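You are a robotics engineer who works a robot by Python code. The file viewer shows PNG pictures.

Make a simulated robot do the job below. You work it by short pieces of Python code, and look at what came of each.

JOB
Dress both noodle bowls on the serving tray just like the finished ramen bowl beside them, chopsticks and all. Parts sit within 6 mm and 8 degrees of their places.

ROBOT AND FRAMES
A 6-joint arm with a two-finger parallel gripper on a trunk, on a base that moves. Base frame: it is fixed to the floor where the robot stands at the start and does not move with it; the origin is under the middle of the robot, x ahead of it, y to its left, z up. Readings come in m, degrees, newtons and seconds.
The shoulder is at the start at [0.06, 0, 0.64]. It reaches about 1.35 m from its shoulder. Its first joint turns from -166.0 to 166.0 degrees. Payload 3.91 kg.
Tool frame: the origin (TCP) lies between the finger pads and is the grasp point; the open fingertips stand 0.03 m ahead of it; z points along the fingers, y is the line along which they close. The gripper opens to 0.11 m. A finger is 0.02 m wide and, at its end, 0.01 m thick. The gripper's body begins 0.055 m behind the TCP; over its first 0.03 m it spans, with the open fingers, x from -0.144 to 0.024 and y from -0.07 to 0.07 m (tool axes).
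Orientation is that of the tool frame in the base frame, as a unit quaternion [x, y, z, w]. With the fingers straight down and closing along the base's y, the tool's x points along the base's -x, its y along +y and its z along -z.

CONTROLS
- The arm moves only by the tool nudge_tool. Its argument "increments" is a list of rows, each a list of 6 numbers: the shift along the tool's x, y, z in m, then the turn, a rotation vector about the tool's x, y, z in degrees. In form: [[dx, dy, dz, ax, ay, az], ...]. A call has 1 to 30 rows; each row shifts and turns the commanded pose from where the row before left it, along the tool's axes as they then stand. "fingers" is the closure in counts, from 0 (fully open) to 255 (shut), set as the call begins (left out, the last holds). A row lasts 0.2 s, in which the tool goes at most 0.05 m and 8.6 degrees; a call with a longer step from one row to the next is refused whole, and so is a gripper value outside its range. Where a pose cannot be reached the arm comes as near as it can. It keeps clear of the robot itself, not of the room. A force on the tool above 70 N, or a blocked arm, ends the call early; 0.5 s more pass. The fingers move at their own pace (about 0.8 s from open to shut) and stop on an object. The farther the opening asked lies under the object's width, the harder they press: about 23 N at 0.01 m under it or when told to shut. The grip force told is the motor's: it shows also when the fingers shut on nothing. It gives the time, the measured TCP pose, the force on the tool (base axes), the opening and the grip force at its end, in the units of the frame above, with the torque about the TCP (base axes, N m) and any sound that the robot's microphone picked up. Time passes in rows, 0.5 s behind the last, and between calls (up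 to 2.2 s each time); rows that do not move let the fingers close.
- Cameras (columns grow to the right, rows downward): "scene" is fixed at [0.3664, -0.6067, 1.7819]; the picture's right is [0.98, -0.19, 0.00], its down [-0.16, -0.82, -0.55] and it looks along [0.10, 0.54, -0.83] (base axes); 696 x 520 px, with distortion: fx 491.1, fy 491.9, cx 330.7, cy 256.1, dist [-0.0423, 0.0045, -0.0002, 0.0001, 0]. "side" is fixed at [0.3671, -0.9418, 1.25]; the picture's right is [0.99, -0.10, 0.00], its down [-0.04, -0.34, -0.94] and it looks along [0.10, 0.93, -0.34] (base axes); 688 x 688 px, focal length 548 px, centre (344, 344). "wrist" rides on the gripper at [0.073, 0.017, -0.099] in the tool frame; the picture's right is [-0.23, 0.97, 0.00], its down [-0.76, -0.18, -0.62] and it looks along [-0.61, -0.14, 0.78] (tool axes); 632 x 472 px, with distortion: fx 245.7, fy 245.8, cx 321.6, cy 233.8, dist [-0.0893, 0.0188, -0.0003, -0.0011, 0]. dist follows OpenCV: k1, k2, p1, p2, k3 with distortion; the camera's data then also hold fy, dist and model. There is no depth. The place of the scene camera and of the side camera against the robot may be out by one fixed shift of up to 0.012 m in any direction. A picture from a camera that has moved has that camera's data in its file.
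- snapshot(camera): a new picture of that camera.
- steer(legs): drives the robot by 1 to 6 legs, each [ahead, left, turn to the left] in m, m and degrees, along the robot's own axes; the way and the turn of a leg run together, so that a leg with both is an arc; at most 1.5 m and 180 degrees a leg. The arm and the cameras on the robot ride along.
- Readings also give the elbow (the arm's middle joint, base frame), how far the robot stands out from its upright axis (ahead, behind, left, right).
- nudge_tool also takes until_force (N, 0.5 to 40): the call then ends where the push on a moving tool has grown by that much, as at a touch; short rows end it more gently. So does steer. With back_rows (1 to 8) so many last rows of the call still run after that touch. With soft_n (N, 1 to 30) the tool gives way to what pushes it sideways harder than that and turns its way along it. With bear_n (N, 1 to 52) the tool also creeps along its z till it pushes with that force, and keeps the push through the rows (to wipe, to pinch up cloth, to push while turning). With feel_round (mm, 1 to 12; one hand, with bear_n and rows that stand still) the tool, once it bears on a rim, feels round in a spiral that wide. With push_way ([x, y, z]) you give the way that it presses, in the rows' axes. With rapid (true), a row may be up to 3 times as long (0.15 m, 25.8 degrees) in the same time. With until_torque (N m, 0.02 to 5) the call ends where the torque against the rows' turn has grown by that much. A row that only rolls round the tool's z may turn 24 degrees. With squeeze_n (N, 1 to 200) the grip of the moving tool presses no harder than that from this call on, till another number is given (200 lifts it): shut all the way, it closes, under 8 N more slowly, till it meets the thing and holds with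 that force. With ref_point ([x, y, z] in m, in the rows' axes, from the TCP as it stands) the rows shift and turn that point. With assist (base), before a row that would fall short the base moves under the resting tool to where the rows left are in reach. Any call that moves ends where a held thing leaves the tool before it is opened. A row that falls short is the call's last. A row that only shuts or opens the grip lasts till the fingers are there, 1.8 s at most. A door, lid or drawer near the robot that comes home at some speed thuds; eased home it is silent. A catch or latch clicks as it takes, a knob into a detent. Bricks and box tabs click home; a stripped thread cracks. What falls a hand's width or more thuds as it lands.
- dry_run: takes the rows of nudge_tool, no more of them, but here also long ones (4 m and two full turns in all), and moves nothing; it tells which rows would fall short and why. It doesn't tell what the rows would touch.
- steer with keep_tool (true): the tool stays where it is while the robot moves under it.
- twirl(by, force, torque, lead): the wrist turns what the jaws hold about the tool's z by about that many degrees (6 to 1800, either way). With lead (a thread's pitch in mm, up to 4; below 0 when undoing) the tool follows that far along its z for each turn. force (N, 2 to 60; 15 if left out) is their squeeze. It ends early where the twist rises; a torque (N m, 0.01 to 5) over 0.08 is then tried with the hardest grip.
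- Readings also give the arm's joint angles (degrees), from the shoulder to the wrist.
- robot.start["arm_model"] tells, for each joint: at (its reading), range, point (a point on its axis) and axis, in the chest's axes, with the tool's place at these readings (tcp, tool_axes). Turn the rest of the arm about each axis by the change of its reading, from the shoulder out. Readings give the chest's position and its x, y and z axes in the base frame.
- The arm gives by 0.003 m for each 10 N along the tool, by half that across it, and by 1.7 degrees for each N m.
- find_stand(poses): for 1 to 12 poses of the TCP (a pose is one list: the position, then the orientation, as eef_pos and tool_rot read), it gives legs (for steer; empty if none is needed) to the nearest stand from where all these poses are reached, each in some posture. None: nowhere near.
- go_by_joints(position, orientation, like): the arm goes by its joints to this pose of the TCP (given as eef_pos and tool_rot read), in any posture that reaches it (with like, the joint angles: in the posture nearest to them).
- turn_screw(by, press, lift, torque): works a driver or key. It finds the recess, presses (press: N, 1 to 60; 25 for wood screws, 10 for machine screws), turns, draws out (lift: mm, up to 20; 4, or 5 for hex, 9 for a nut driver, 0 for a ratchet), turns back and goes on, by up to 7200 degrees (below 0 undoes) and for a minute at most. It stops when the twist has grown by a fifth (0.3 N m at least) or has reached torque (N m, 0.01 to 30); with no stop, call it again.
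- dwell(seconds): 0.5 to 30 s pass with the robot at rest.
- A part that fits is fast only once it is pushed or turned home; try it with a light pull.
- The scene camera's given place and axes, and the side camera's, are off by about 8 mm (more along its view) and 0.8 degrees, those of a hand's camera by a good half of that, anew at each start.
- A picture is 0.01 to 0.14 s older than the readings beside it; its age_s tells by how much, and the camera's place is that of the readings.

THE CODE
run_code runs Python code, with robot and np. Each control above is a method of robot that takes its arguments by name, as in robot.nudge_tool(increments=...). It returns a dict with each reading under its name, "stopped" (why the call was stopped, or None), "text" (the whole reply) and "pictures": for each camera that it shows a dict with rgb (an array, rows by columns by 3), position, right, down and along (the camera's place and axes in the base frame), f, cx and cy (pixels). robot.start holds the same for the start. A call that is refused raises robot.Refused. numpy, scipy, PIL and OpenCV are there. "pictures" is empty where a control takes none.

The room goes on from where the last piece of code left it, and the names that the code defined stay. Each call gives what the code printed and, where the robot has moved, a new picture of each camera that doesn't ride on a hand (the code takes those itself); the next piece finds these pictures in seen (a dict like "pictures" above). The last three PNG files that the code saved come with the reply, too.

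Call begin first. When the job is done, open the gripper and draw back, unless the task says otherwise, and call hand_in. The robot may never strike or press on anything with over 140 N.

Request:
begin()

```text
The code runs in /workdir/runs/start0.
t: 0.0
eef_pos: [0.3872, 0.5032, 1.161]
tool_rot: [0.0, 1.0, 0.0, -0.001]
wrist_force: [-0.9, -0.6, -0.5]
wrist_torque: [0.0, 0.0, -0.04]
finger_gap: 0.1098
grasp_force: 0.0
joint angles: [-57.1, 1.8, 0.0, 78.7, -0.1, 99.4, 57.1]
elbow: [0.0946, 0.0555, 1.2309]
robot x, y, heading: [-0.0011, 0.0029, -0.2]
stands out: [0.533, 0.305, 0.573, 0.305]
chest position: [0.0607, 0.0008, 0.64]
chest axes: [[1.0, 0.0, -0.0021], [0.0, 1.0, -0.0018], [0.0021, 0.0018, 1.0]]
at 0 s; pictures: scene, side
```

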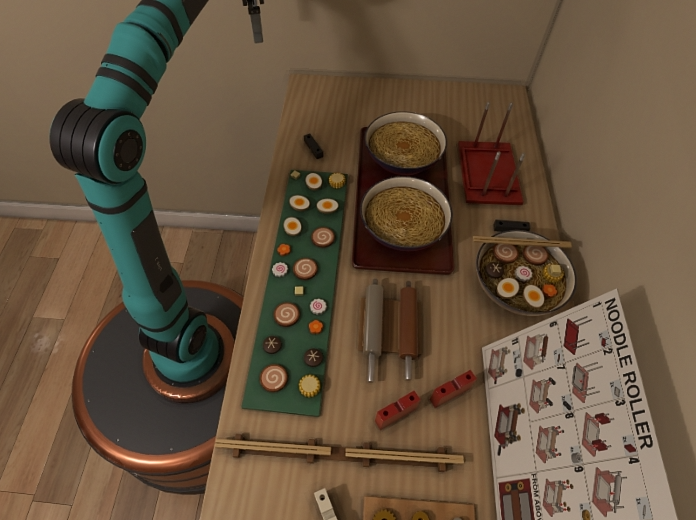

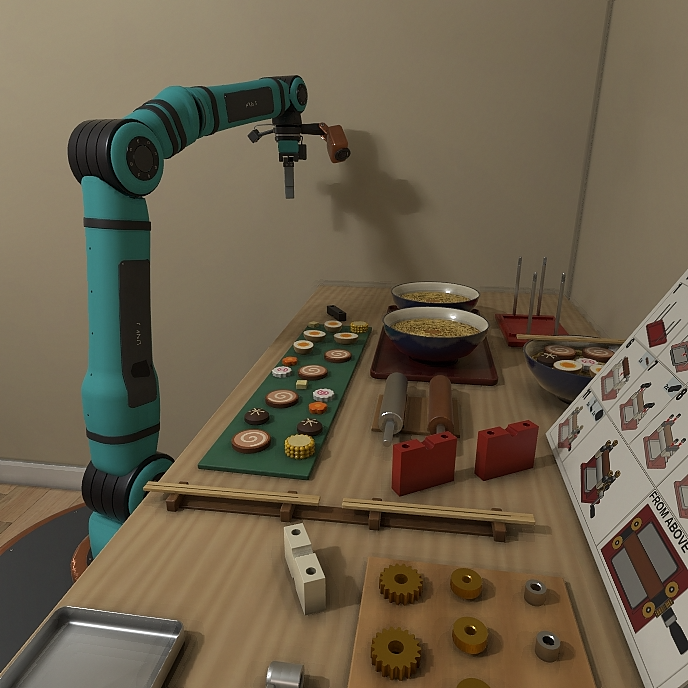

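```python
import json, cv2
from PIL import Image
s=robot.start
for k,v in s.items():
    if k!='pictures': print(k, v)
for k,p in s['pictures'].items():
    print(k,{a:(b if a!='rgb' else b.shape) for a,b in p.items()})
def save(p,name,box=None,scale=1):
    im=p['rgb'] if isinstance(p,dict) else p
    im=Image.fromarray(np.asarray(im).astype(np.uint8))
    if box: im=im.crop(box)
    if scale!=1: im=im.resize((int(im.width*scale),int(im.height*scale)),Image.LANCZOS)
    im.save(name)
save(s['pictures']['scene'],'a.png',(440,190,620,340),6)
save(s['pictures']['scene'],'b.png',(200,90,480,480),3)
r=robot.snapshot(camera='wrist')
print({a:(b if a!='rgb' else b.shape) for a,b in r['pictures']['wrist'].items()})
save(r['pictures']['wrist'],'c.png',None,2)
```

```text
stopped None
text t: 0.0
eef_pos: [0.3872, 0.5032, 1.161]
tool_rot: [0.0, 1.0, 0.0, -0.001]
wrist_force: [-0.9, -0.6, -0.5]
wrist_torque: [0.0, 0.0, -0.04]
finger_gap: 0.1098
grasp_force: 0.0
joint angles: [-57.1, 1.8, 0.0, 78.7, -0.1, 99.4, 57.1]
elbow: [0.0946, 0.0555, 1.2309]
robot x, y, heading: [-0.0011, 0.0029, -0.2]
stands out: [0.533, 0.305, 0.573, 0.305]
chest position: [0.0607, 0.0008, 0.64]
chest axes: [[1.0, 0.0, -0.0021], [0.0, 1.0, -0.0018], [0.0021, 0.0018, 1.0]]
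t 0.0
eef_pos [0.3872, 0.5032, 1.161]
tool_rot [0.0, 1.0, 0.0, -0.001]
wrist_force [-0.9, -0.6, -0.5]
wrist_torque [0.0, 0.0, -0.04]
finger_gap 0.1098
grasp_force 0.0
joint angles [-57.1, 1.8, 0.0, 78.7, -0.1, 99.4, 57.1]
elbow [0.0946, 0.0555, 1.2309]
robot x, y, heading [-0.0011, 0.0029, -0.2]
stands out [0.533, 0.305, 0.573, 0.305]
chest position [0.0607, 0.0008, 0.64]
chest axes [[1.0, 0.0, -0.0021], [0.0, 1.0, -0.0018], [0.0021, 0.0018, 1.0]]
arm_model {'at': [-57.13, 1.77, 0.0, 78.68, -0.09, 99.42, 57.1], 'range': [[-164.0, 164.0], [-84.0, 118.0], [0.0, 0.0], [2.0, 147.0], [-164.0, 164.0], [-115.0, 115.0], [-172.0, 172.0]], 'point': [[-0.001, -0.0009, -0.1493], [-0.0014, -0.0012, 0.0007], [0.0012, 0.0031, 0.1784], [0.0324, 0.0519, 0.5919], [0.1218, 0.1904, 0.667], [0.3208, 0.4984, 0.7298], [0.3211, 0.4986, 0.6598]], 'axis': [[0.0021, 0.0018, -1.0], [-0.8399, 0.5428, -0.0008], [0.0, 0.0, 0.0], [-0.8399, 0.5428, -0.0008], [0.5349, 0.8279, 0.1687], [-0.8397, 0.543, -0.0023], [0.0047, 0.003, -1.0]], 'slides': [False, False, False, False, False, False, False], 'tcp': [0.3218, 0.499, 0.5248], 'tool_axes': [[-1.0, -0.0002, -0.0047], [-0.0002, 1.0, 0.003], [0.0047, 0.003, -1.0]]}
scene {'position': array([ 0.3664, -0.6067,  1.7819]), 'right': array([ 0.982 , -0.1891,  0.    ]), 'down': array([-0.1574, -0.8172, -0.5544]), 'along': array([ 0.1049,  0.5444, -0.8322]), 'f': 491.1, 'cx': 330.7, 'cy': 256.1, 'fy': 491.9, 'dist': array([-0.0423,  0.0045, -0.0002,  0.0001,  0.    ]), 'model': 'radial', 'age_s': 0.046, 'rgb': (520, 696, 3)}
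wrist {'position': array([0.3148, 0.5196, 1.2595]), 'right': array([ 2.264e-01,  9.740e-01, -6.000e-04]), 'down': array([ 0.7614, -0.1766,  0.6238]), 'along': array([ 0.6074, -0.1418, -0.7816]), 'f': 245.7, 'cx': 321.6, 'cy': 233.8, 'fy': 245.8, 'dist': array([-0.0893,  0.0188, -0.0003, -0.0011,  0.    ]), 'model': 'radial', 'age_s': 0.036, 'rgb': (472, 632, 3)}
side {'position': array([ 0.3671, -0.9418,  1.25  ]), 'right': array([ 0.9946, -0.104 ,  0.    ]), 'down': array([-0.0355, -0.3396, -0.9399]), 'along': array([ 0.0977,  0.9348, -0.3414]), 'f': 547.7, 'cx': 344.0, 'cy': 344.0, 'age_s': 0.045, 'rgb': (688, 688, 3)}
{'position': array([0.3148, 0.5196, 1.2595]), 'right': array([ 2.264e-01,  9.740e-01, -6.000e-04]), 'down': array([ 0.7614, -0.1766,  0.6238]), 'along': array([ 0.6074, -0.1418, -0.7816]), 'f': 245.7, 'cx': 321.6, 'cy': 233.8, 'fy': 245.8, 'dist': array([-0.0893,  0.0188, -0.0003, -0.0011,  0.    ]), 'model': 'radial', 'age_s': 0.036, 'rgb': (472, 632, 3)}
at 0 s; pictures: a.png, b.png, c.png
```

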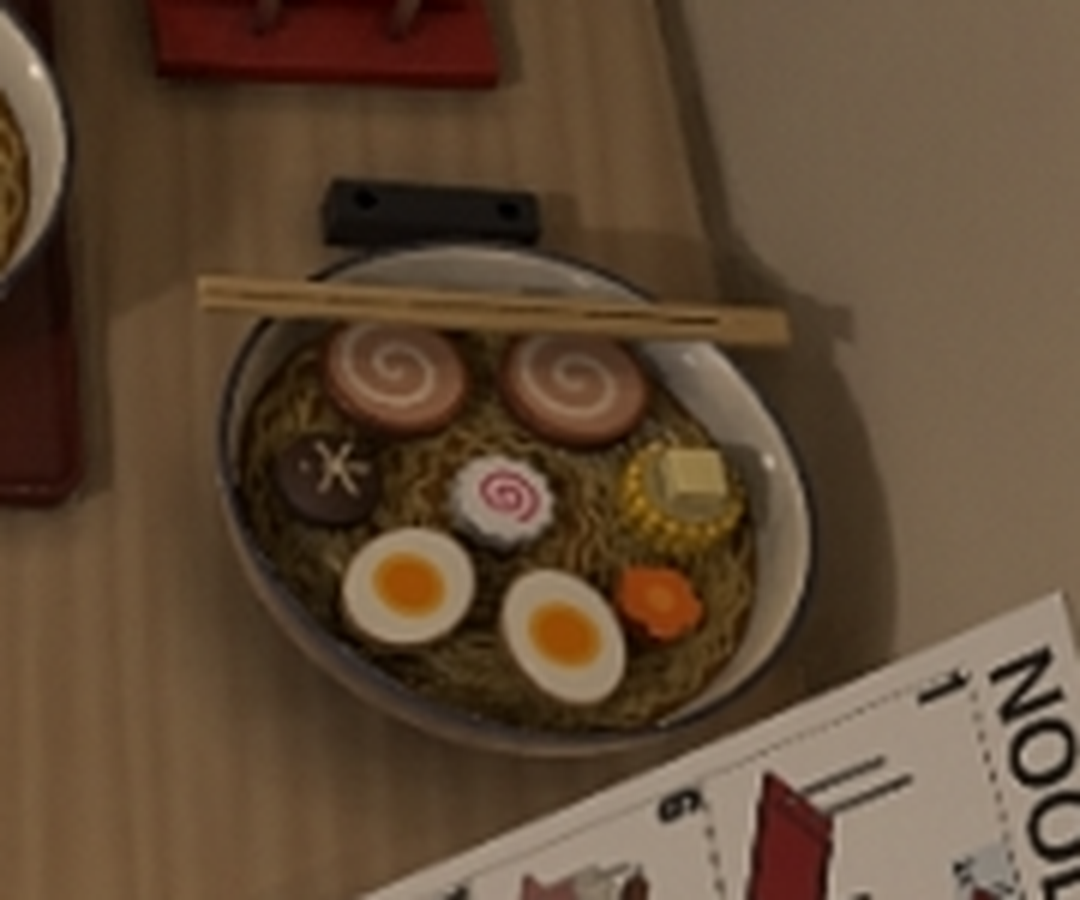

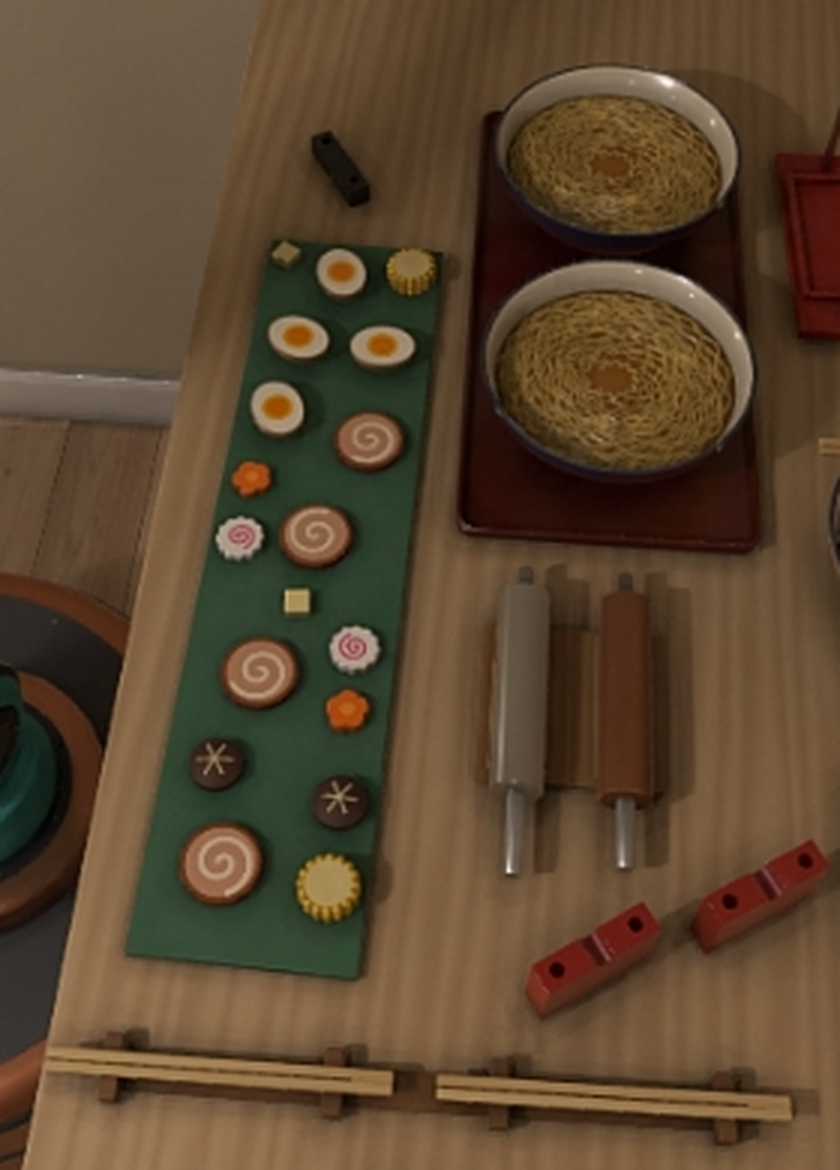

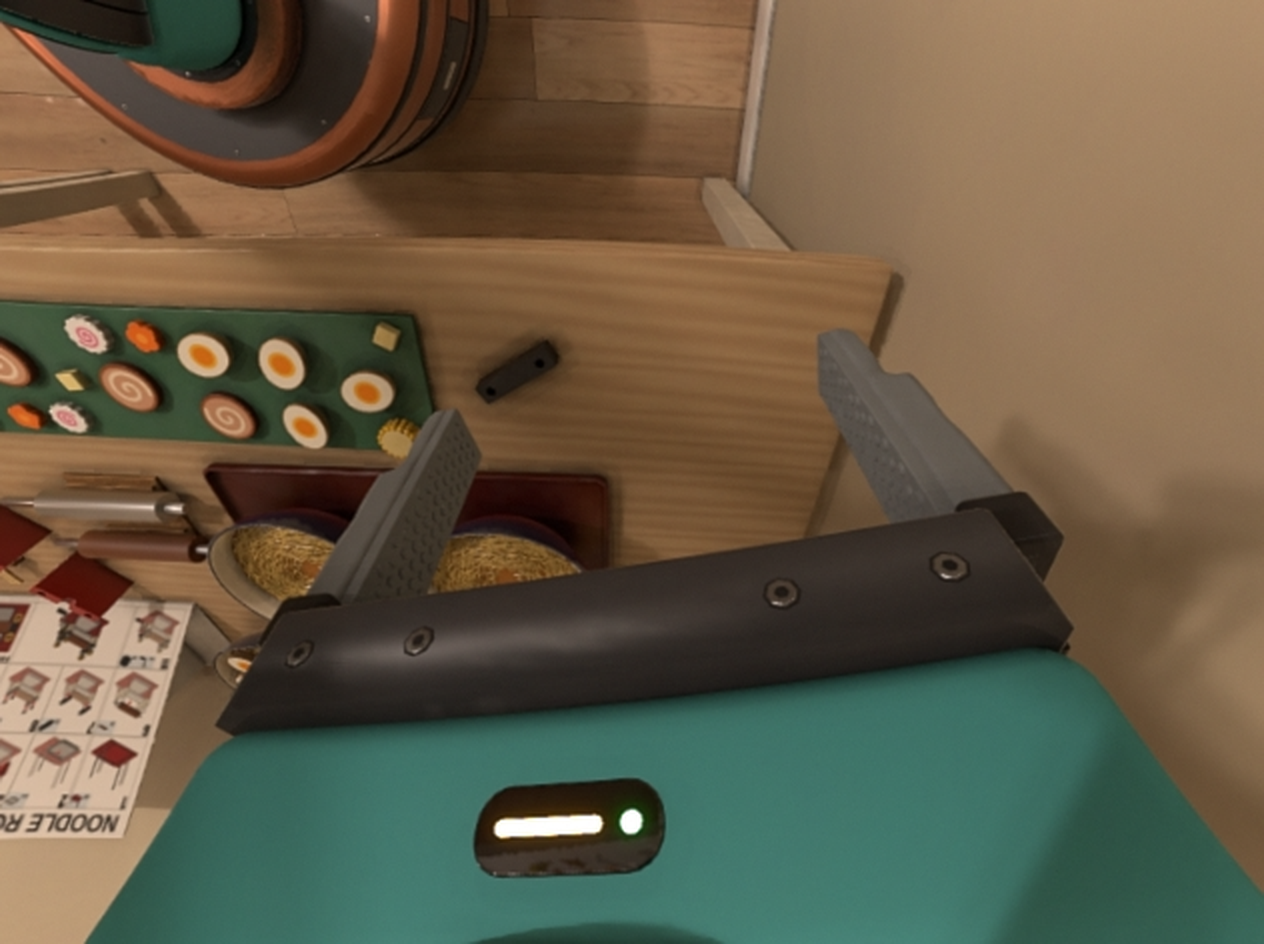

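```python
from scipy.spatial.transform import Rotation as Rot
from scipy.optimize import least_squares
import pickle
def Kmat(p): return np.array([[p['f'],0,p['cx']],[0,p.get('fy',p['f']),p['cy']],[0,0,1.]])
def Dist(p): return np.array(p.get('dist',np.zeros(5)),float)
def Rc(p):
    M=np.array([p['right'],p['down'],p['along']],float).T
    u,_,vt=np.linalg.svd(M); return u@vt
def rays(p,uv):
    uv=np.array(uv,float).reshape(-1,1,2)
    n=cv2.undistortPointsIter(uv,Kmat(p),Dist(p),None,None,(cv2.TERM_CRITERIA_COUNT|cv2.TERM_CRITERIA_EPS,50,1e-9)).reshape(-1,2)
    d=np.c_[n,np.ones(len(n))]@Rc(p).T
    return d/np.linalg.norm(d,axis=1)[:,None]
def proj(p,X):
    X=np.array(X,float).reshape(-1,3)
    c=(X-p['position'])@Rc(p)
    x=c[:,0]/c[:,2]; y=c[:,1]/c[:,2]
    k1,k2,p1,p2,k3=Dist(p); r2=x*x+y*y
    f=1+k1*r2+k2*r2*r2+k3*r2**3
    xd=x*f+2*p1*x*y+p2*(r2+2*x*x); yd=y*f+p1*(r2+2*y*y)+2*p2*x*y
    return np.c_[p['f']*xd+p['cx'],p.get('fy',p['f'])*yd+p['cy']]
def onz(p,uv,z):
    d=rays(p,uv); t=(z-p['position'][2])/d[:,2]
    return p['position']+d*t[:,None]
def tri(obs):
    A=np.zeros((3,3));b=np.zeros(3)
    for p,uv in obs:
        d=rays(p,uv)[0]; M=np.eye(3)-np.outer(d,d); A+=M; b+=M@p['position']
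    X=np.linalg.solve(A,b)
    return X,[np.round(proj(p,X)[0]-uv,1) for p,uv in obs]
np.set_printoptions(precision=4,suppress=True,linewidth=160)
SC=s['pictures']['scene']; SD=s['pictures']['side']
for n,a,b in [('pork',(273.5,377),(251,438)),('corn',(309,384.5),(299.5,441)),('board corner',(242.5,408),(198,465)),('board c2',(320,415),(308,476)),('bowl1',(403.5,216),(433,327)),('egg',(313.5,181),(333,324)),('tablecorner',(289.5,74),(321,286)),('post',(488,102),(520,258)),('chop end',(464,459),(534,517)),('sheet',(617,290),(688,268))]:
    print(n,tri([(SC,a),(SD,b)]))
save(SD,'a.png',(130,230,688,560),2.5)
```

```text
pork (array([ 0.3145, -0.263 ,  0.8685]), [array([-3.1,  0.8]), array([ 4.4, -0.3])])
corn (array([ 0.38  , -0.2931,  0.877 ]), [array([-2.6,  0.5]), array([ 3.8, -0.3])])
board corner (array([ 0.2486, -0.309 ,  0.8586]), [array([-3.3,  1. ]), array([ 5. , -0.4])])
board c2 (array([ 0.3897, -0.3481,  0.8579]), [array([-3.3,  0.6]), array([ 4.9, -0.4])])
bowl1 (array([0.6466, 0.0296, 0.9239]), [array([-3.1,  0.2]), array([ 3.6, -0.4])])
egg (array([0.4719, 0.211 , 0.8775]), [array([-3.5,  0.5]), array([ 4. , -0.3])])
tablecorner (array([0.4767, 0.6844, 0.8472]), [array([-3.2,  0.5]), array([ 3.3, -0.3])])
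post (array([0.9135, 0.2696, 1.0057]), [array([-4. ,  0.3]), array([ 4.1, -0.8])])
chop end (array([ 0.6257, -0.4758,  0.874 ]), [array([-2.4, -0.2]), array([ 4.1, -0.2])])
sheet (array([ 0.8782, -0.3125,  1.1076]), [array([-7. , -0.8]), array([ 9.2, -2.1])])
at 0 s; pictures: a.png
```

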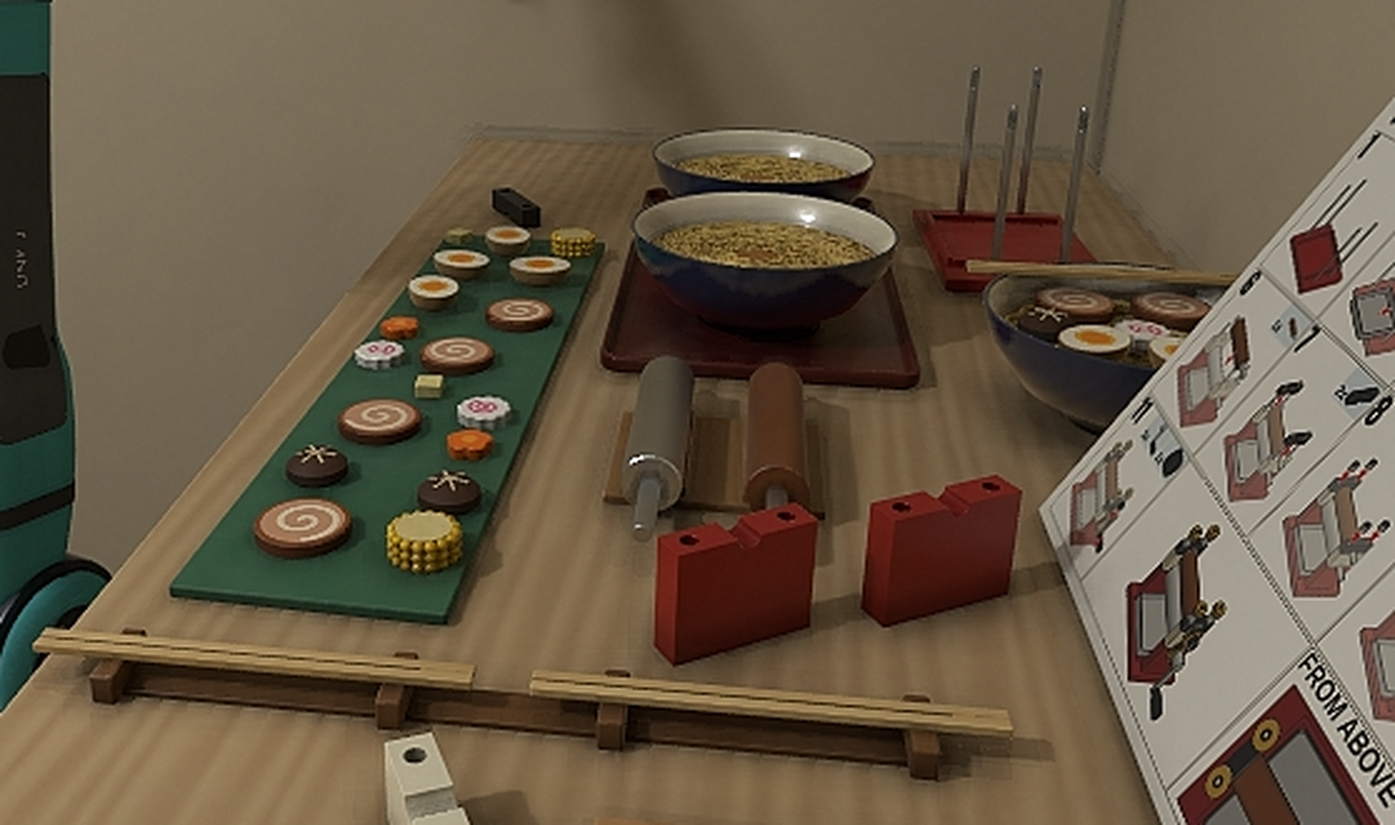

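```python
print('edge',onz(SC,[(289.5,74),(262,210),(228,380),(199,518),(528,84),(549,172),(560,235)],0.85))
print('bowls',onz(SC,[(403.5,216),(403.5,145),(524,272)],0.915))
print('sheet',onz(SC,[(482,346),(497,518)],0.85))
print('posts',onz(SC,[(476,146),(496,148),(484,194),(507,195)],0.86))
AM=s['arm_model']
CH=np.array(s['chest position']); CA=np.array(s['chest axes']).T
def fk(q):
    T=np.eye(4); pts=[]
    for i in range(7):
        a=np.array(AM['axis'][i]); p=np.array(AM['point'][i])
        pts.append((T@np.r_[p,1])[:3])
        if np.linalg.norm(a)<.5: continue
        R=Rot.from_rotvec(a/np.linalg.norm(a)*np.radians(q[i]-AM['at'][i])).as_matrix()
        M=np.eye(4);M[:3,:3]=R;M[:3,3]=p-R@p; T=T@M
    tcp=(T@np.r_[AM['tcp'],1])[:3]; R=T[:3,:3]@np.array(AM['tool_axes']).T
    return CH+CA@tcp, CA@R, np.array([CH+CA@p for p in pts])
print(fk(s['joint angles']))
R0=Rot.from_quat([0,1,0,0])
def ori(yaw=0,tilt=0,roll=0):
    # yaw about base z; tilt>0: fingers lean toward the camera side (camera looks more straight down)
    return Rot.from_euler('z',yaw,degrees=True)*Rot.from_euler('y',tilt,degrees=True)*Rot.from_euler('x',roll,degrees=True)*R0
def ik(pos,R,q0):
    idx=[0,1,3,4,5,6]
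    def f(x):
        q=np.zeros(7);q[idx]=x; p,Rm,_=fk(q)
        return np.r_[p-pos,0.3*(Rot.from_matrix(Rm)*R.inv()).as_rotvec()]
    o=least_squares(f,np.array(q0)[idx]); q=np.zeros(7);q[idx]=o.x; return q,o.cost
for pos in [(0.85,-0.17,1.05),(0.78,0.26,0.92),(0.72,0.03,0.92),(0.31,-0.26,0.88),(0.33,-0.4,0.88),(0.55,-0.46,0.88)]:
    q,c=ik(np.array(pos),ori(0),[0,10,0,80,0,90,0]); print(pos,q.round(0),fk(q)[2][3])
print(ori(0,20).as_matrix())
```

```text
edge [[ 0.4864  0.681   0.85  ]
 [ 0.345   0.1668  0.85  ]
 [ 0.231  -0.2451  0.85  ]
 [ 0.1625 -0.4799  0.85  ]
 [ 1.1865  0.5022  0.85  ]
 [ 1.0909  0.1531  0.85  ]
 [ 1.0286 -0.041   0.85  ]]
bowls [[ 0.6566  0.0355  0.915 ]
 [ 0.7179  0.2538  0.915 ]
 [ 0.8647 -0.1552  0.915 ]]
sheet [[ 0.7456 -0.2719  0.85  ]
 [ 0.6608 -0.5765  0.85  ]]
posts [[0.93   0.2691 0.86  ]
 [0.9801 0.2522 0.86  ]
 [0.89   0.1057 0.86  ]
 [0.9454 0.092  0.86  ]]
(array([0.3841, 0.5008, 1.1627]), array([[-1.    ,  0.0004,  0.0025],
       [ 0.0003,  1.    ,  0.0007],
       [-0.0025,  0.0007, -1.    ]]), array([[ 0.0594, -0.0004,  0.4907],
       [ 0.0593, -0.0004,  0.6407],
       [ 0.0623,  0.0043,  0.8184],
       [ 0.0945,  0.054 ,  1.2317],
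       [ 0.1842,  0.1926,  1.3062],
       [ 0.3835,  0.5007,  1.3677],
       [ 0.3837,  0.5007,  1.2977]]))
(0.85, -0.17, 1.05) [ 12.  22.   0.  64.  -0.  94. -12.] [ 0.3191 -0.0561  1.1726]
(0.78, 0.26, 0.92) [-20.  17.   0.  85.  -0.  78.  20.] [0.2674 0.0748 1.1925]
(0.72, 0.03, 0.92) [-3.  7.  0. 98. -0. 75.  3.] [0.1802 0.0052 1.2228]
(0.31, -0.26, 0.88) [ 46. -21.   0. 129.  -0.  72. -46.] [-0.0615  0.1249  1.2092]
(0.33, -0.4, 0.88) [ 56.  -9.   0. 119.  -0.  69. -56.] [0.0336 0.0378 1.2335]
(0.55, -0.46, 0.88) [ 43.   9.   0. 100.  -0.  71. -43.] [ 0.1613 -0.0958  1.2186]
[[-0.9397  0.     -0.342 ]
 [ 0.      1.      0.    ]
 [ 0.342   0.     -0.9397]]
at 0 s; pictures: none, as the robot has not moved
```

```python
LAST=robot.snapshot(camera='wrist'); VIEWS=[]
def pose(r=None):
    r=r or LAST
    return np.array(r['eef_pos'],float),Rot.from_quat(r['tool_rot'])
def mkrows(p0,Ra,way,step=0.03,astep=6):
    rows=[];pc=p0;Rcur=Ra
    for p1,Rb in way:
        p1=np.array(p1,float)
        rv=(Rcur.inv()*Rb).as_rotvec()
        n=max(1,int(np.ceil(np.linalg.norm(p1-pc)/step)),int(np.ceil(np.degrees(np.linalg.norm(rv))/astep)))
        ps=pc.copy()
        for i in range(n):
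            pn=ps+(p1-ps)*(i+1)/n
            rows.append(list(Rcur.inv().apply(pn-pc))+list(np.degrees(rv/n)))
            Rcur=Rcur*Rot.from_rotvec(rv/n); pc=pn
    return [[float(x) for x in r] for r in rows]
def nud(rows,**kw):
    global LAST
    r=robot.nudge_tool(increments=rows,**kw); LAST=r
    return r
def brief(r=None):
    r=r or LAST; p,R=pose(r); e=(R*R0.inv()).as_euler('xyz',degrees=True)
    return f"pos {p} rpy {e.round(2)} F {r['wrist_force']} gap {r['finger_gap']} grip {r['grasp_force']} stop {r['stopped']}"
def go(p1,Rb=None,step=0.03,astep=6,hold=1,**kw):
    p0,Ra=pose()
    if Rb is None: Rb=Ra
    q,c=ik(np.array(p1,float),Rb,LAST['joint angles'])
    assert q[1]<28 and c<1e-6,('lean',q,c)
    rows=mkrows(p0,Ra,[(p1,Rb)],step,astep)+[[0.]*6]*hold
    while rows:
        r=nud(rows[:30],**kw); rows=rows[30:]
        if r['stopped']: print('STOPPED',r['text']); break
    return r
def snap(name=None,scale=2,keep=True):
    global LAST
    r=robot.snapshot(camera='wrist'); LAST=r
    p=dict(r['pictures']['wrist']); p['eef']=np.array(r['eef_pos']); p['quat']=np.array(r['tool_rot']); p['q']=r['joint angles']; p['gap']=r['finger_gap']
    if keep: VIEWS.append(p)
    if name: save(p,name,None,scale)
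    return p
r=go((0.42,0.1,1.13),ori(-15,15)); print(r['text']); print(r['pictures'].keys())
snap('a.png')
r=go((0.36,-0.15,1.10),ori(-15,20)); print(brief())
snap('b.png')
r=go((0.68,0.05,1.12),ori(-15,20)); print(brief())
snap('c.png')
```

```text
Traceback (most recent call last):
  File "code4", line 42, in <module>
    r=go((0.42,0.1,1.13),ori(-15,15)); print(r['text']); print(r['pictures'].keys())
  File "code4", line 26, in go
    p0,Ra=pose()
          ~~~~^^
  File "code4", line 5, in pose
    return np.array(r['eef_pos'],float),Rot.from_quat(r['tool_rot'])
                    ~^^^^^^^^^^^
KeyError: 'eef_pos'
at 0 s; pictures: none, as the robot has not moved
```

```python
print(LAST.keys(), LAST['text'])
LAST=s
def snap(name=None,scale=2,keep=True):
    r=robot.snapshot(camera='wrist')
    p=dict(r['pictures']['wrist']); p['eef']=np.array(LAST['eef_pos']); p['quat']=np.array(LAST['tool_rot']); p['q']=LAST['joint angles']; p['gap']=LAST['finger_gap']
    if keep: VIEWS.append(p)
    if name: save(p,name,None,scale)
    return p
r=go((0.42,0.1,1.13),ori(-15,15)); print(r['text']); print(r['pictures'].keys())
snap('a.png')
r=go((0.36,-0.15,1.10),ori(-15,20)); print(brief())
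snap('b.png')
r=go((0.68,0.05,1.12),ori(-15,20)); print(brief())
snap('c.png')
```

```text
dict_keys(['stopped', 'text', 'taken', 'pictures']) taken
t: 4.2
eef_pos: [0.4181, 0.0977, 1.1318]
tool_rot: [0.129, 0.983, 0.016, -0.128]
wrist_force: [-0.5, -0.3, 0.4]
wrist_torque: [0.01, -0.04, 0.03]
finger_gap: 0.1098
grasp_force: 0.1
joint angles: [-11.7, -16.2, 0.0, 99.8, 6.9, 109.6, 28.3]
elbow: [-0.0613, -0.0227, 1.2209]
joints allow a turn about the tool's z of: [110.0, -170.0]
robot x, y, heading: [-0.0011, 0.0029, -0.2]
stands out: [0.569, 0.305, 0.305, 0.305]
chest position: [0.0615, -0.0006, 0.6392]
chest axes: [[1.0, 0.0, -0.0015], [0.0, 1.0, -0.0001], [0.0015, 0.0001, 1.0]]
dict_keys([])
pos [ 0.3589 -0.1513  1.0972] rpy [  0.35  20.15 -15.11] F [-0.1, 0.6, 1.1] gap 0.1098 grip 0.2 stop None
pos [0.6762 0.0529 1.12  ] rpy [ -0.19  19.83 -15.08] F [0.9, -0.4, 0.5] gap 0.1098 grip 0.1 stop None
at 10 s; pictures: scene, side, a.png, b.png, c.png
```

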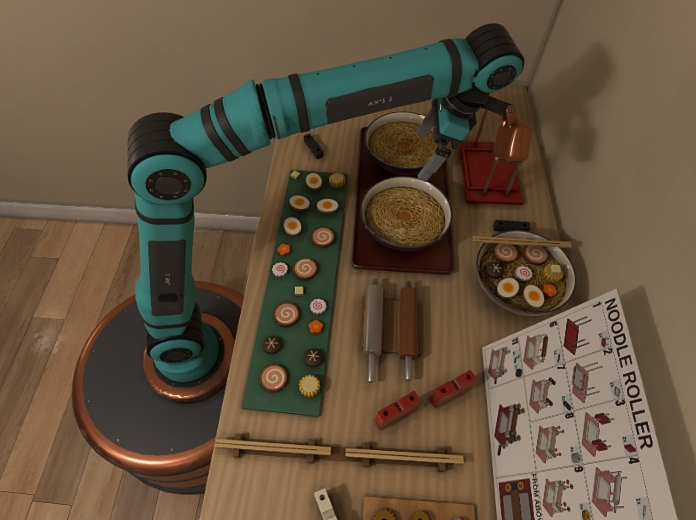

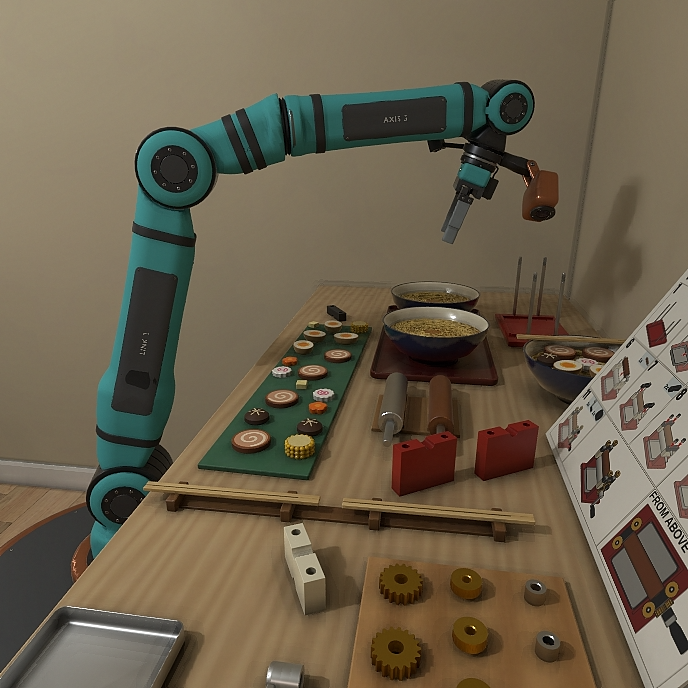

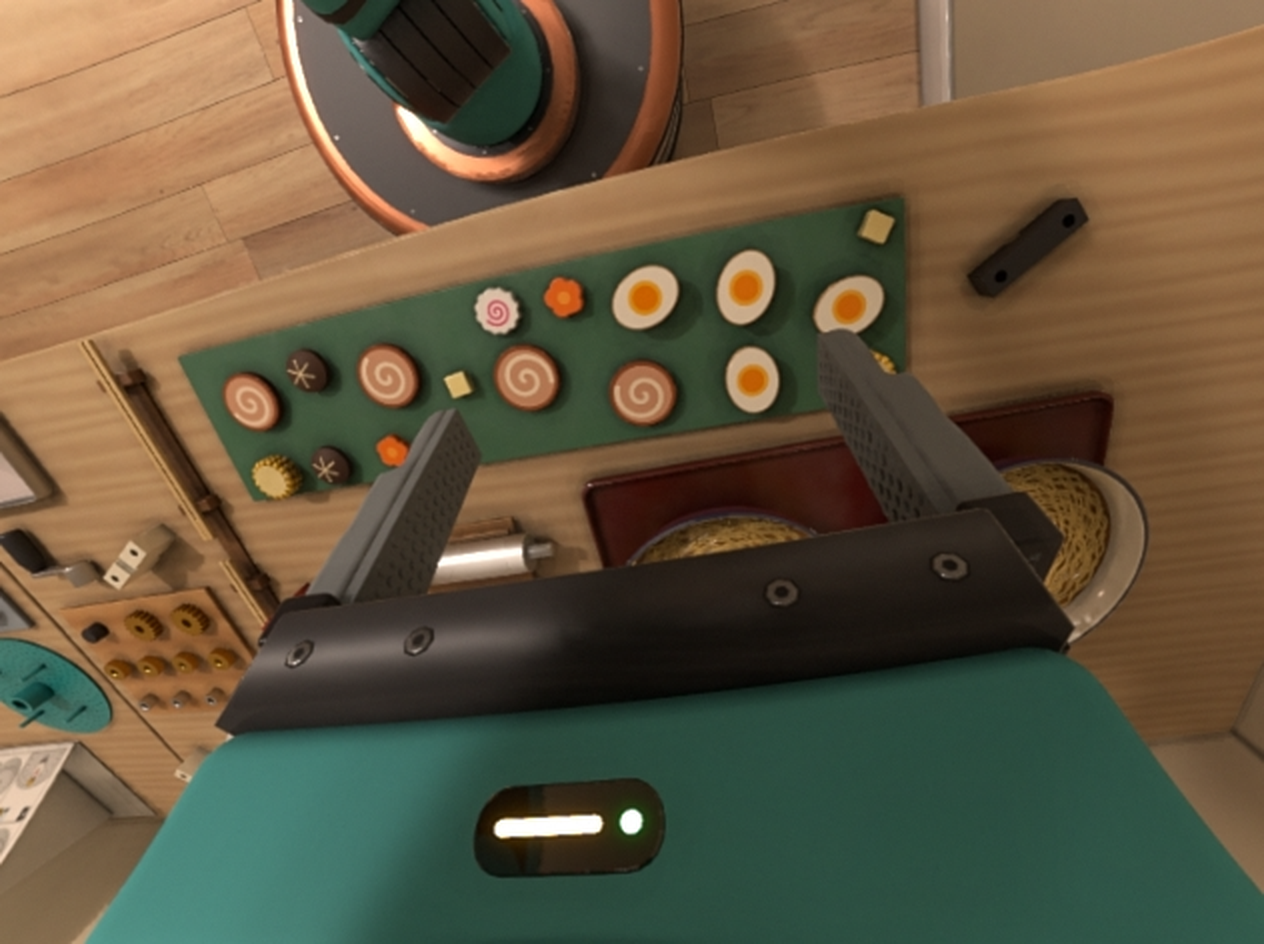

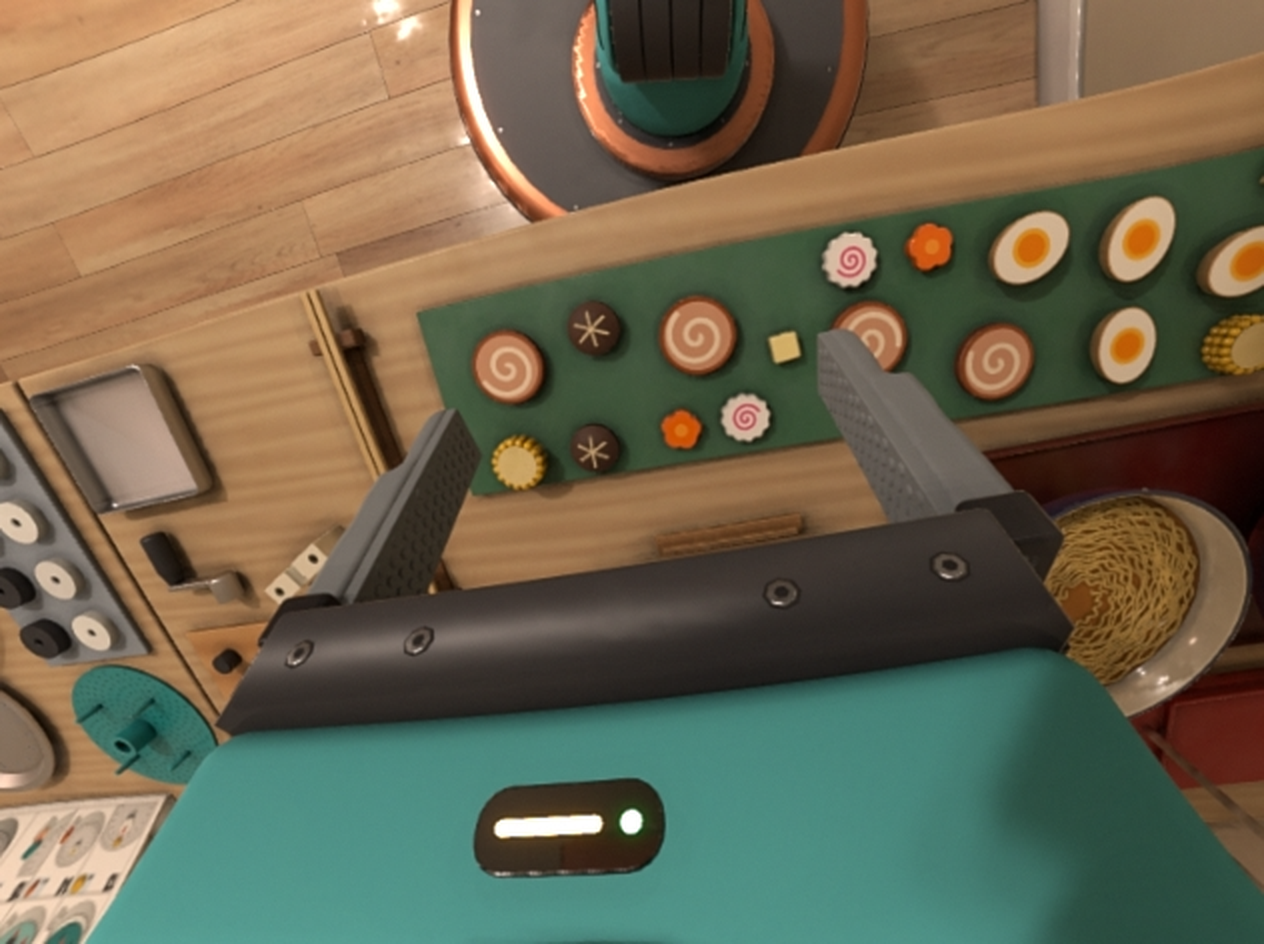

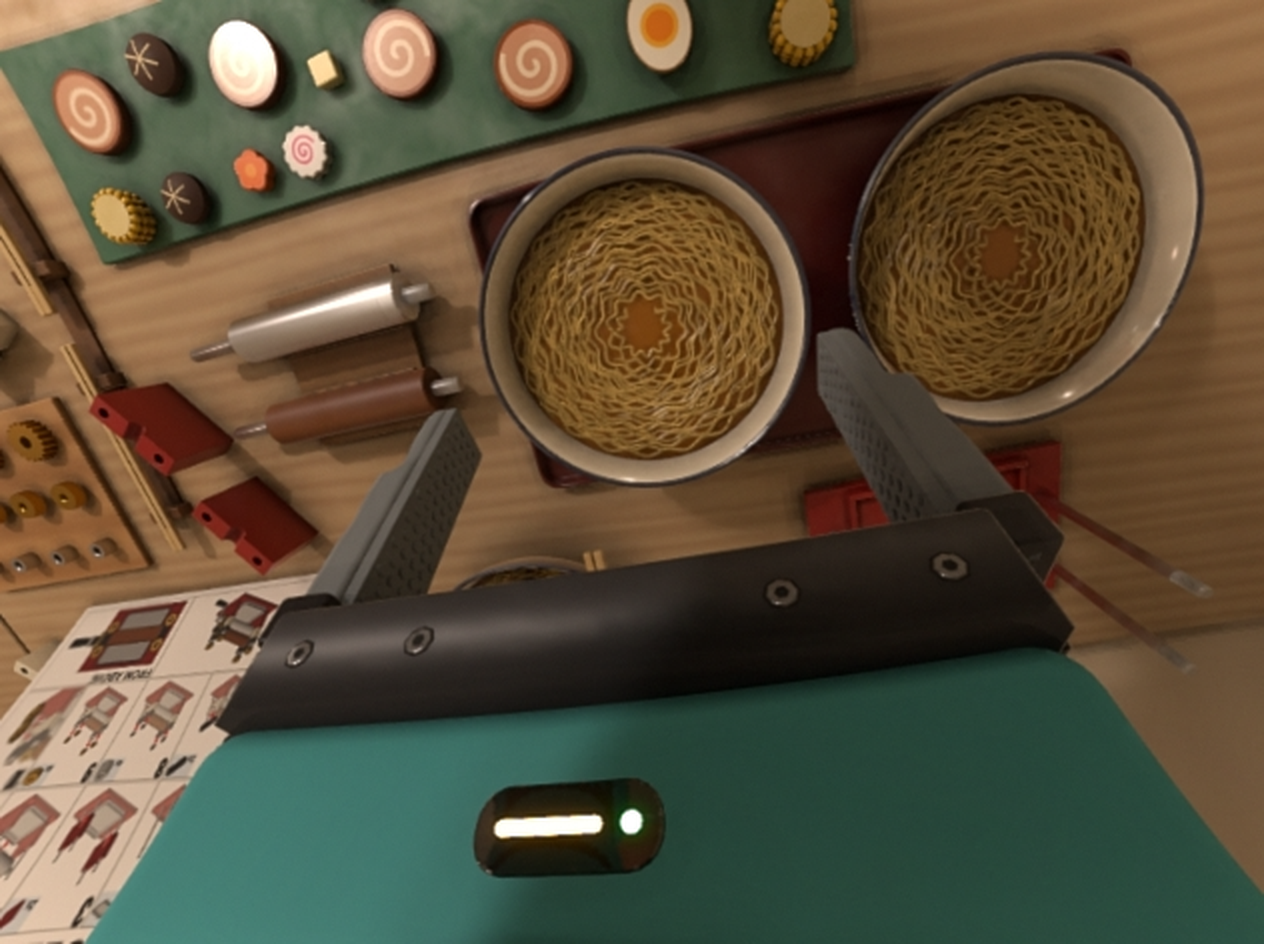

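```python
def integ(p,R,rows):
    p=p.copy()
    for r in rows:
        p=p+R.apply(r[:3]); R=R*Rot.from_rotvec(np.radians(r[3:]))
    return p,R
CMD=pose(s); LOG=[(CMD,s)]
prev=pose(s)
for v,(t,R) in zip(VIEWS,[((0.42,0.1,1.13),ori(-15,15)),((0.36,-0.15,1.10),ori(-15,20)),((0.68,0.05,1.12),ori(-15,20))]):
    CMD=integ(*CMD,mkrows(*prev,[(t,R)])); prev=(v['eef'],Rot.from_quat(v['quat'])); v['cmd']=CMD
    print((prev[0]-CMD[0])*1000,np.degrees((prev[1]*CMD[1].inv()).as_rotvec()), (fk(v['q'])[0]-CMD[0])*1000)
def nud(rows,**kw):
    global LAST,CMD
    r=robot.nudge_tool(increments=rows,**kw); LAST=r
    CMD=integ(*CMD,rows); LOG.append((CMD,r))
    return r
def dev():
    p,R=pose(); return f"dev mm {((p-CMD[0])*1000).round(1)} deg {np.degrees((R*CMD[1].inv()).as_rotvec()).round(2)} fk {((fk(LAST['joint angles'])[0]-CMD[0])*1000).round(1)}"
def go(p1,Rb=None,step=0.03,astep=6,hold=2,**kw):
    p0,Ra=CMD
    if Rb is None: Rb=Ra
    q,c=ik(np.array(p1,float),Rb,LAST['joint angles'])
    assert q[1]<28 and c<1e-6,('lean',q,c)
    rows=mkrows(p0,Ra,[(p1,Rb)],step,astep)+[[0.]*6]*hold
    while rows:
        r=nud(rows[:30],**kw); rows=rows[30:]
        if r['stopped']: print('STOPPED',r['text']); raise RuntimeError('stopped')
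    return r
def snap(name=None,scale=2,keep=True):
    r=robot.snapshot(camera='wrist')
    p=dict(r['pictures']['wrist']); p['eef']=np.array(LAST['eef_pos']); p['quat']=np.array(LAST['tool_rot']); p['q']=LAST['joint angles']; p['gap']=LAST['finger_gap']; p['cmd']=CMD
    if keep: VIEWS.append(p)
    if name: save(p,name,None,scale)
    return p
TH=-16.
RT=Rot.from_euler('z',TH,degrees=True)
def W(u,v,z): return RT.apply([u,v,z])
def U(p): return RT.inv().apply(p)
go(W(0.75,0.11,1.10),ori(TH,8)); print(dev(),LAST['joint angles']); snap('a.png')
go(W(0.77,0.11,1.02),ori(TH,0)); print(dev(),LAST['joint angles']); snap('b.png')
```

```text
[-1.9 -2.3  1.8] [-0.1317 -0.1448  0.0593] [-2.3771 -2.4759  1.6518]
[-2.6627 -3.7339 -0.5778] [ 0.2256 -0.0888 -0.1733] [-6.1252 -4.4423  1.6052]
[-5.8866 -1.8915  0.7141] [ 0.0118 -0.2056 -0.1851] [-9.5246 -2.129   4.5728]
dev mm [-1.6  0.3  0.8] deg [ 0.13 -0.14 -0.03] fk [-7.   0.4  4.9] [8.7, 13.1, 0.0, 71.2, 1.3, 103.3, 7.7]
dev mm [-4.  -0.9 -1.4] deg [-0.11  0.02 -0.21] fk [-8.  -0.5  2.7] [8.6, 11.3, 0.0, 82.0, -0.1, 86.5, 7.5]
at 14 s; pictures: scene, side, a.png, b.png
```

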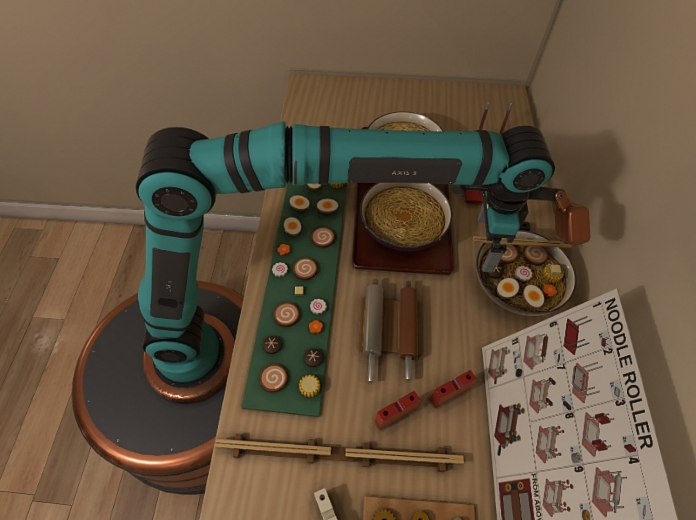

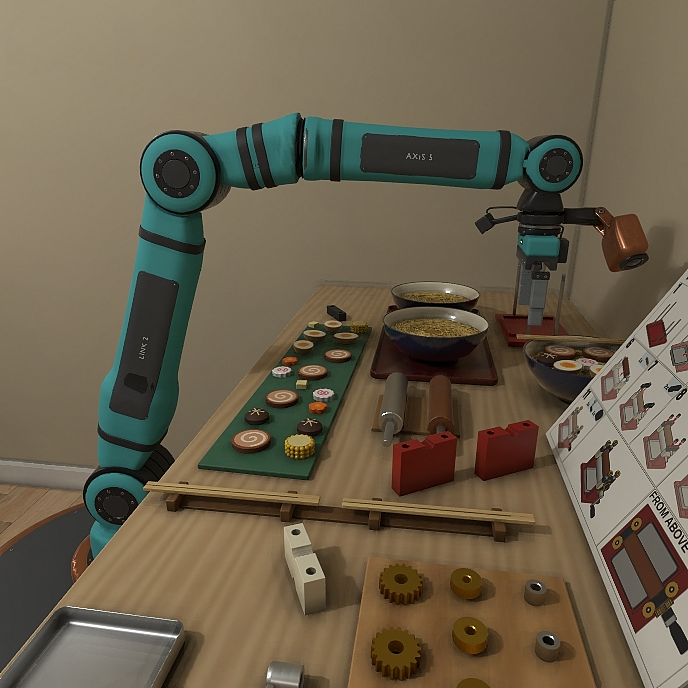

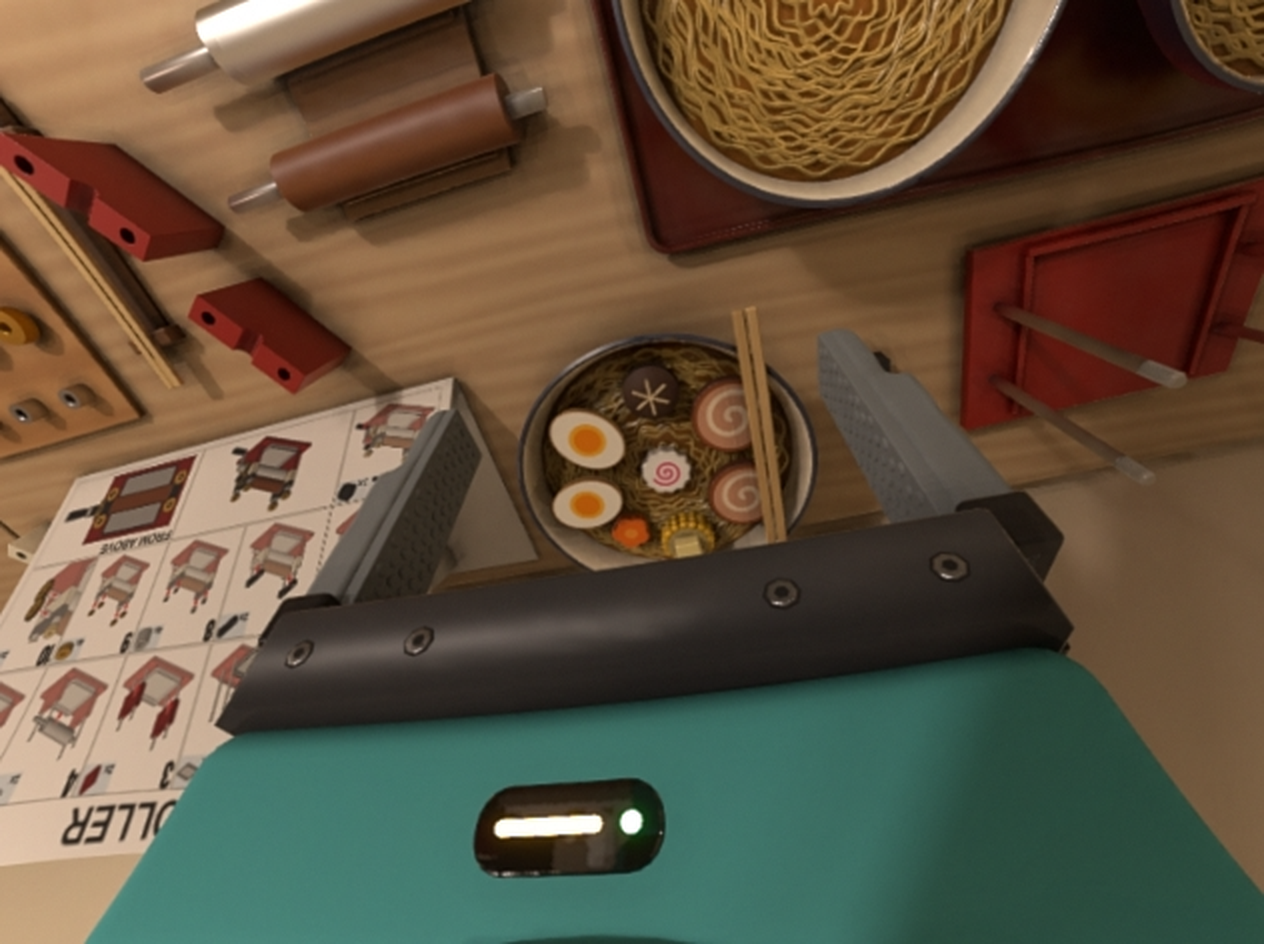

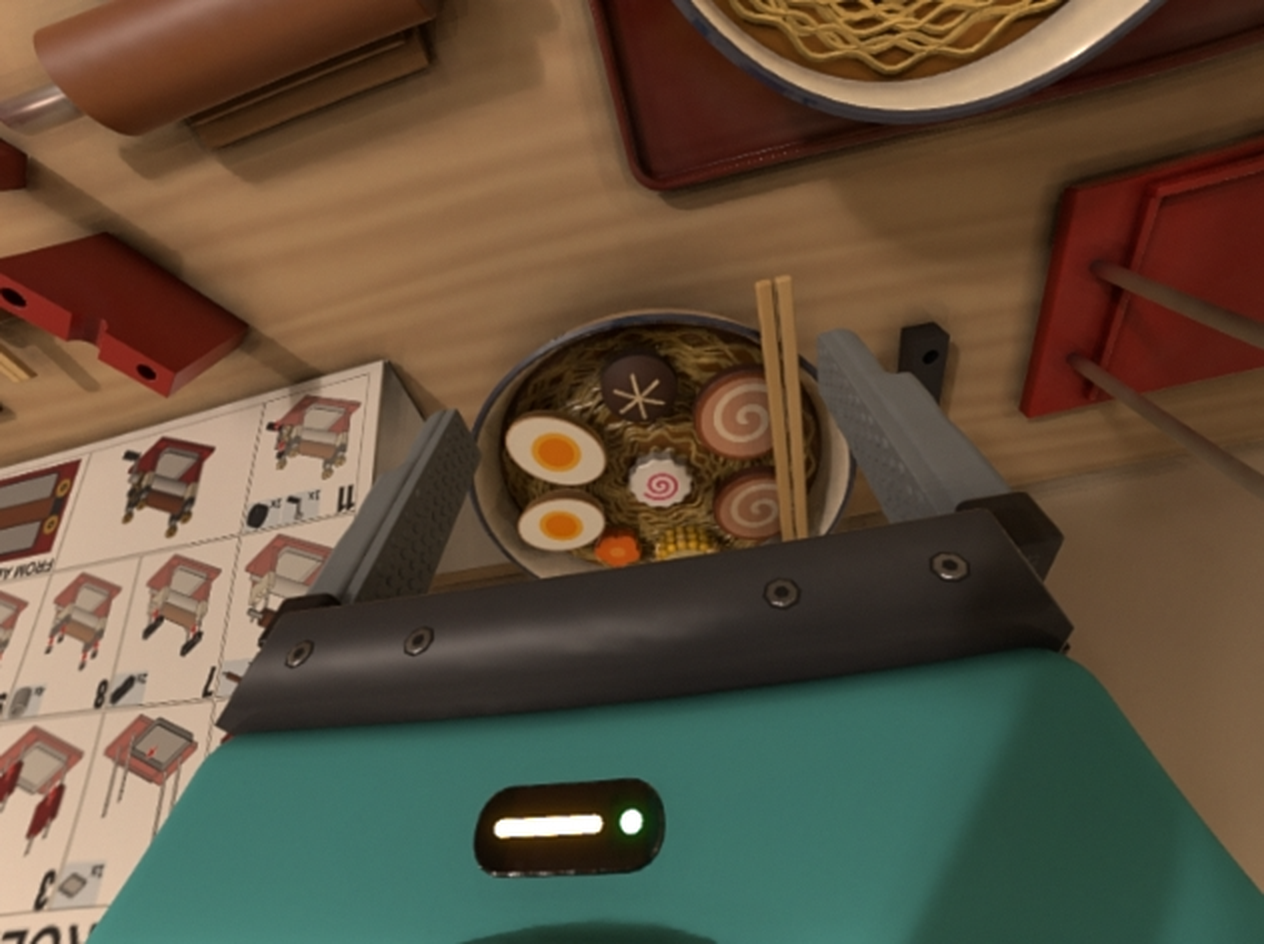

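```python
go(W(0.76,0.12,1.10),ori(TH,0)); 
go(W(0.76,0.14,1.10),ori(TH+45,10)); print(dev(),LAST['joint angles']); snap('a.png')
go(W(0.84,0.14,1.10),ori(TH+90,15)); print(dev(),LAST['joint angles']); snap('b.png')
go(W(0.85,0.12,1.02),ori(TH+90,15)); print(dev(),LAST['joint angles']); snap('c.png')
```

```text
dev mm [-2.6 -0.5  4.2] deg [ 0.01 -0.04  0.19] fk [-8.5 -1.3  7.3] [4.6, 14.7, 0.0, 68.9, -5.6, 104.4, -34.9]
dev mm [-2.3 -0.4  3.2] deg [ 0.08  0.17 -0.1 ] fk [-8.1 -1.2  9. ] [3.4, 21.6, 0.0, 59.3, -14.9, 101.9, -80.0]
dev mm [-1.7  0.1  2.8] deg [ 0.07 -0.   -0.15] fk [-7.5 -0.6  8.6] [4.9, 20.8, 0.0, 69.0, -14.7, 93.0, -79.1]
at 20 s; pictures: scene, side, a.png, b.png, c.png
```

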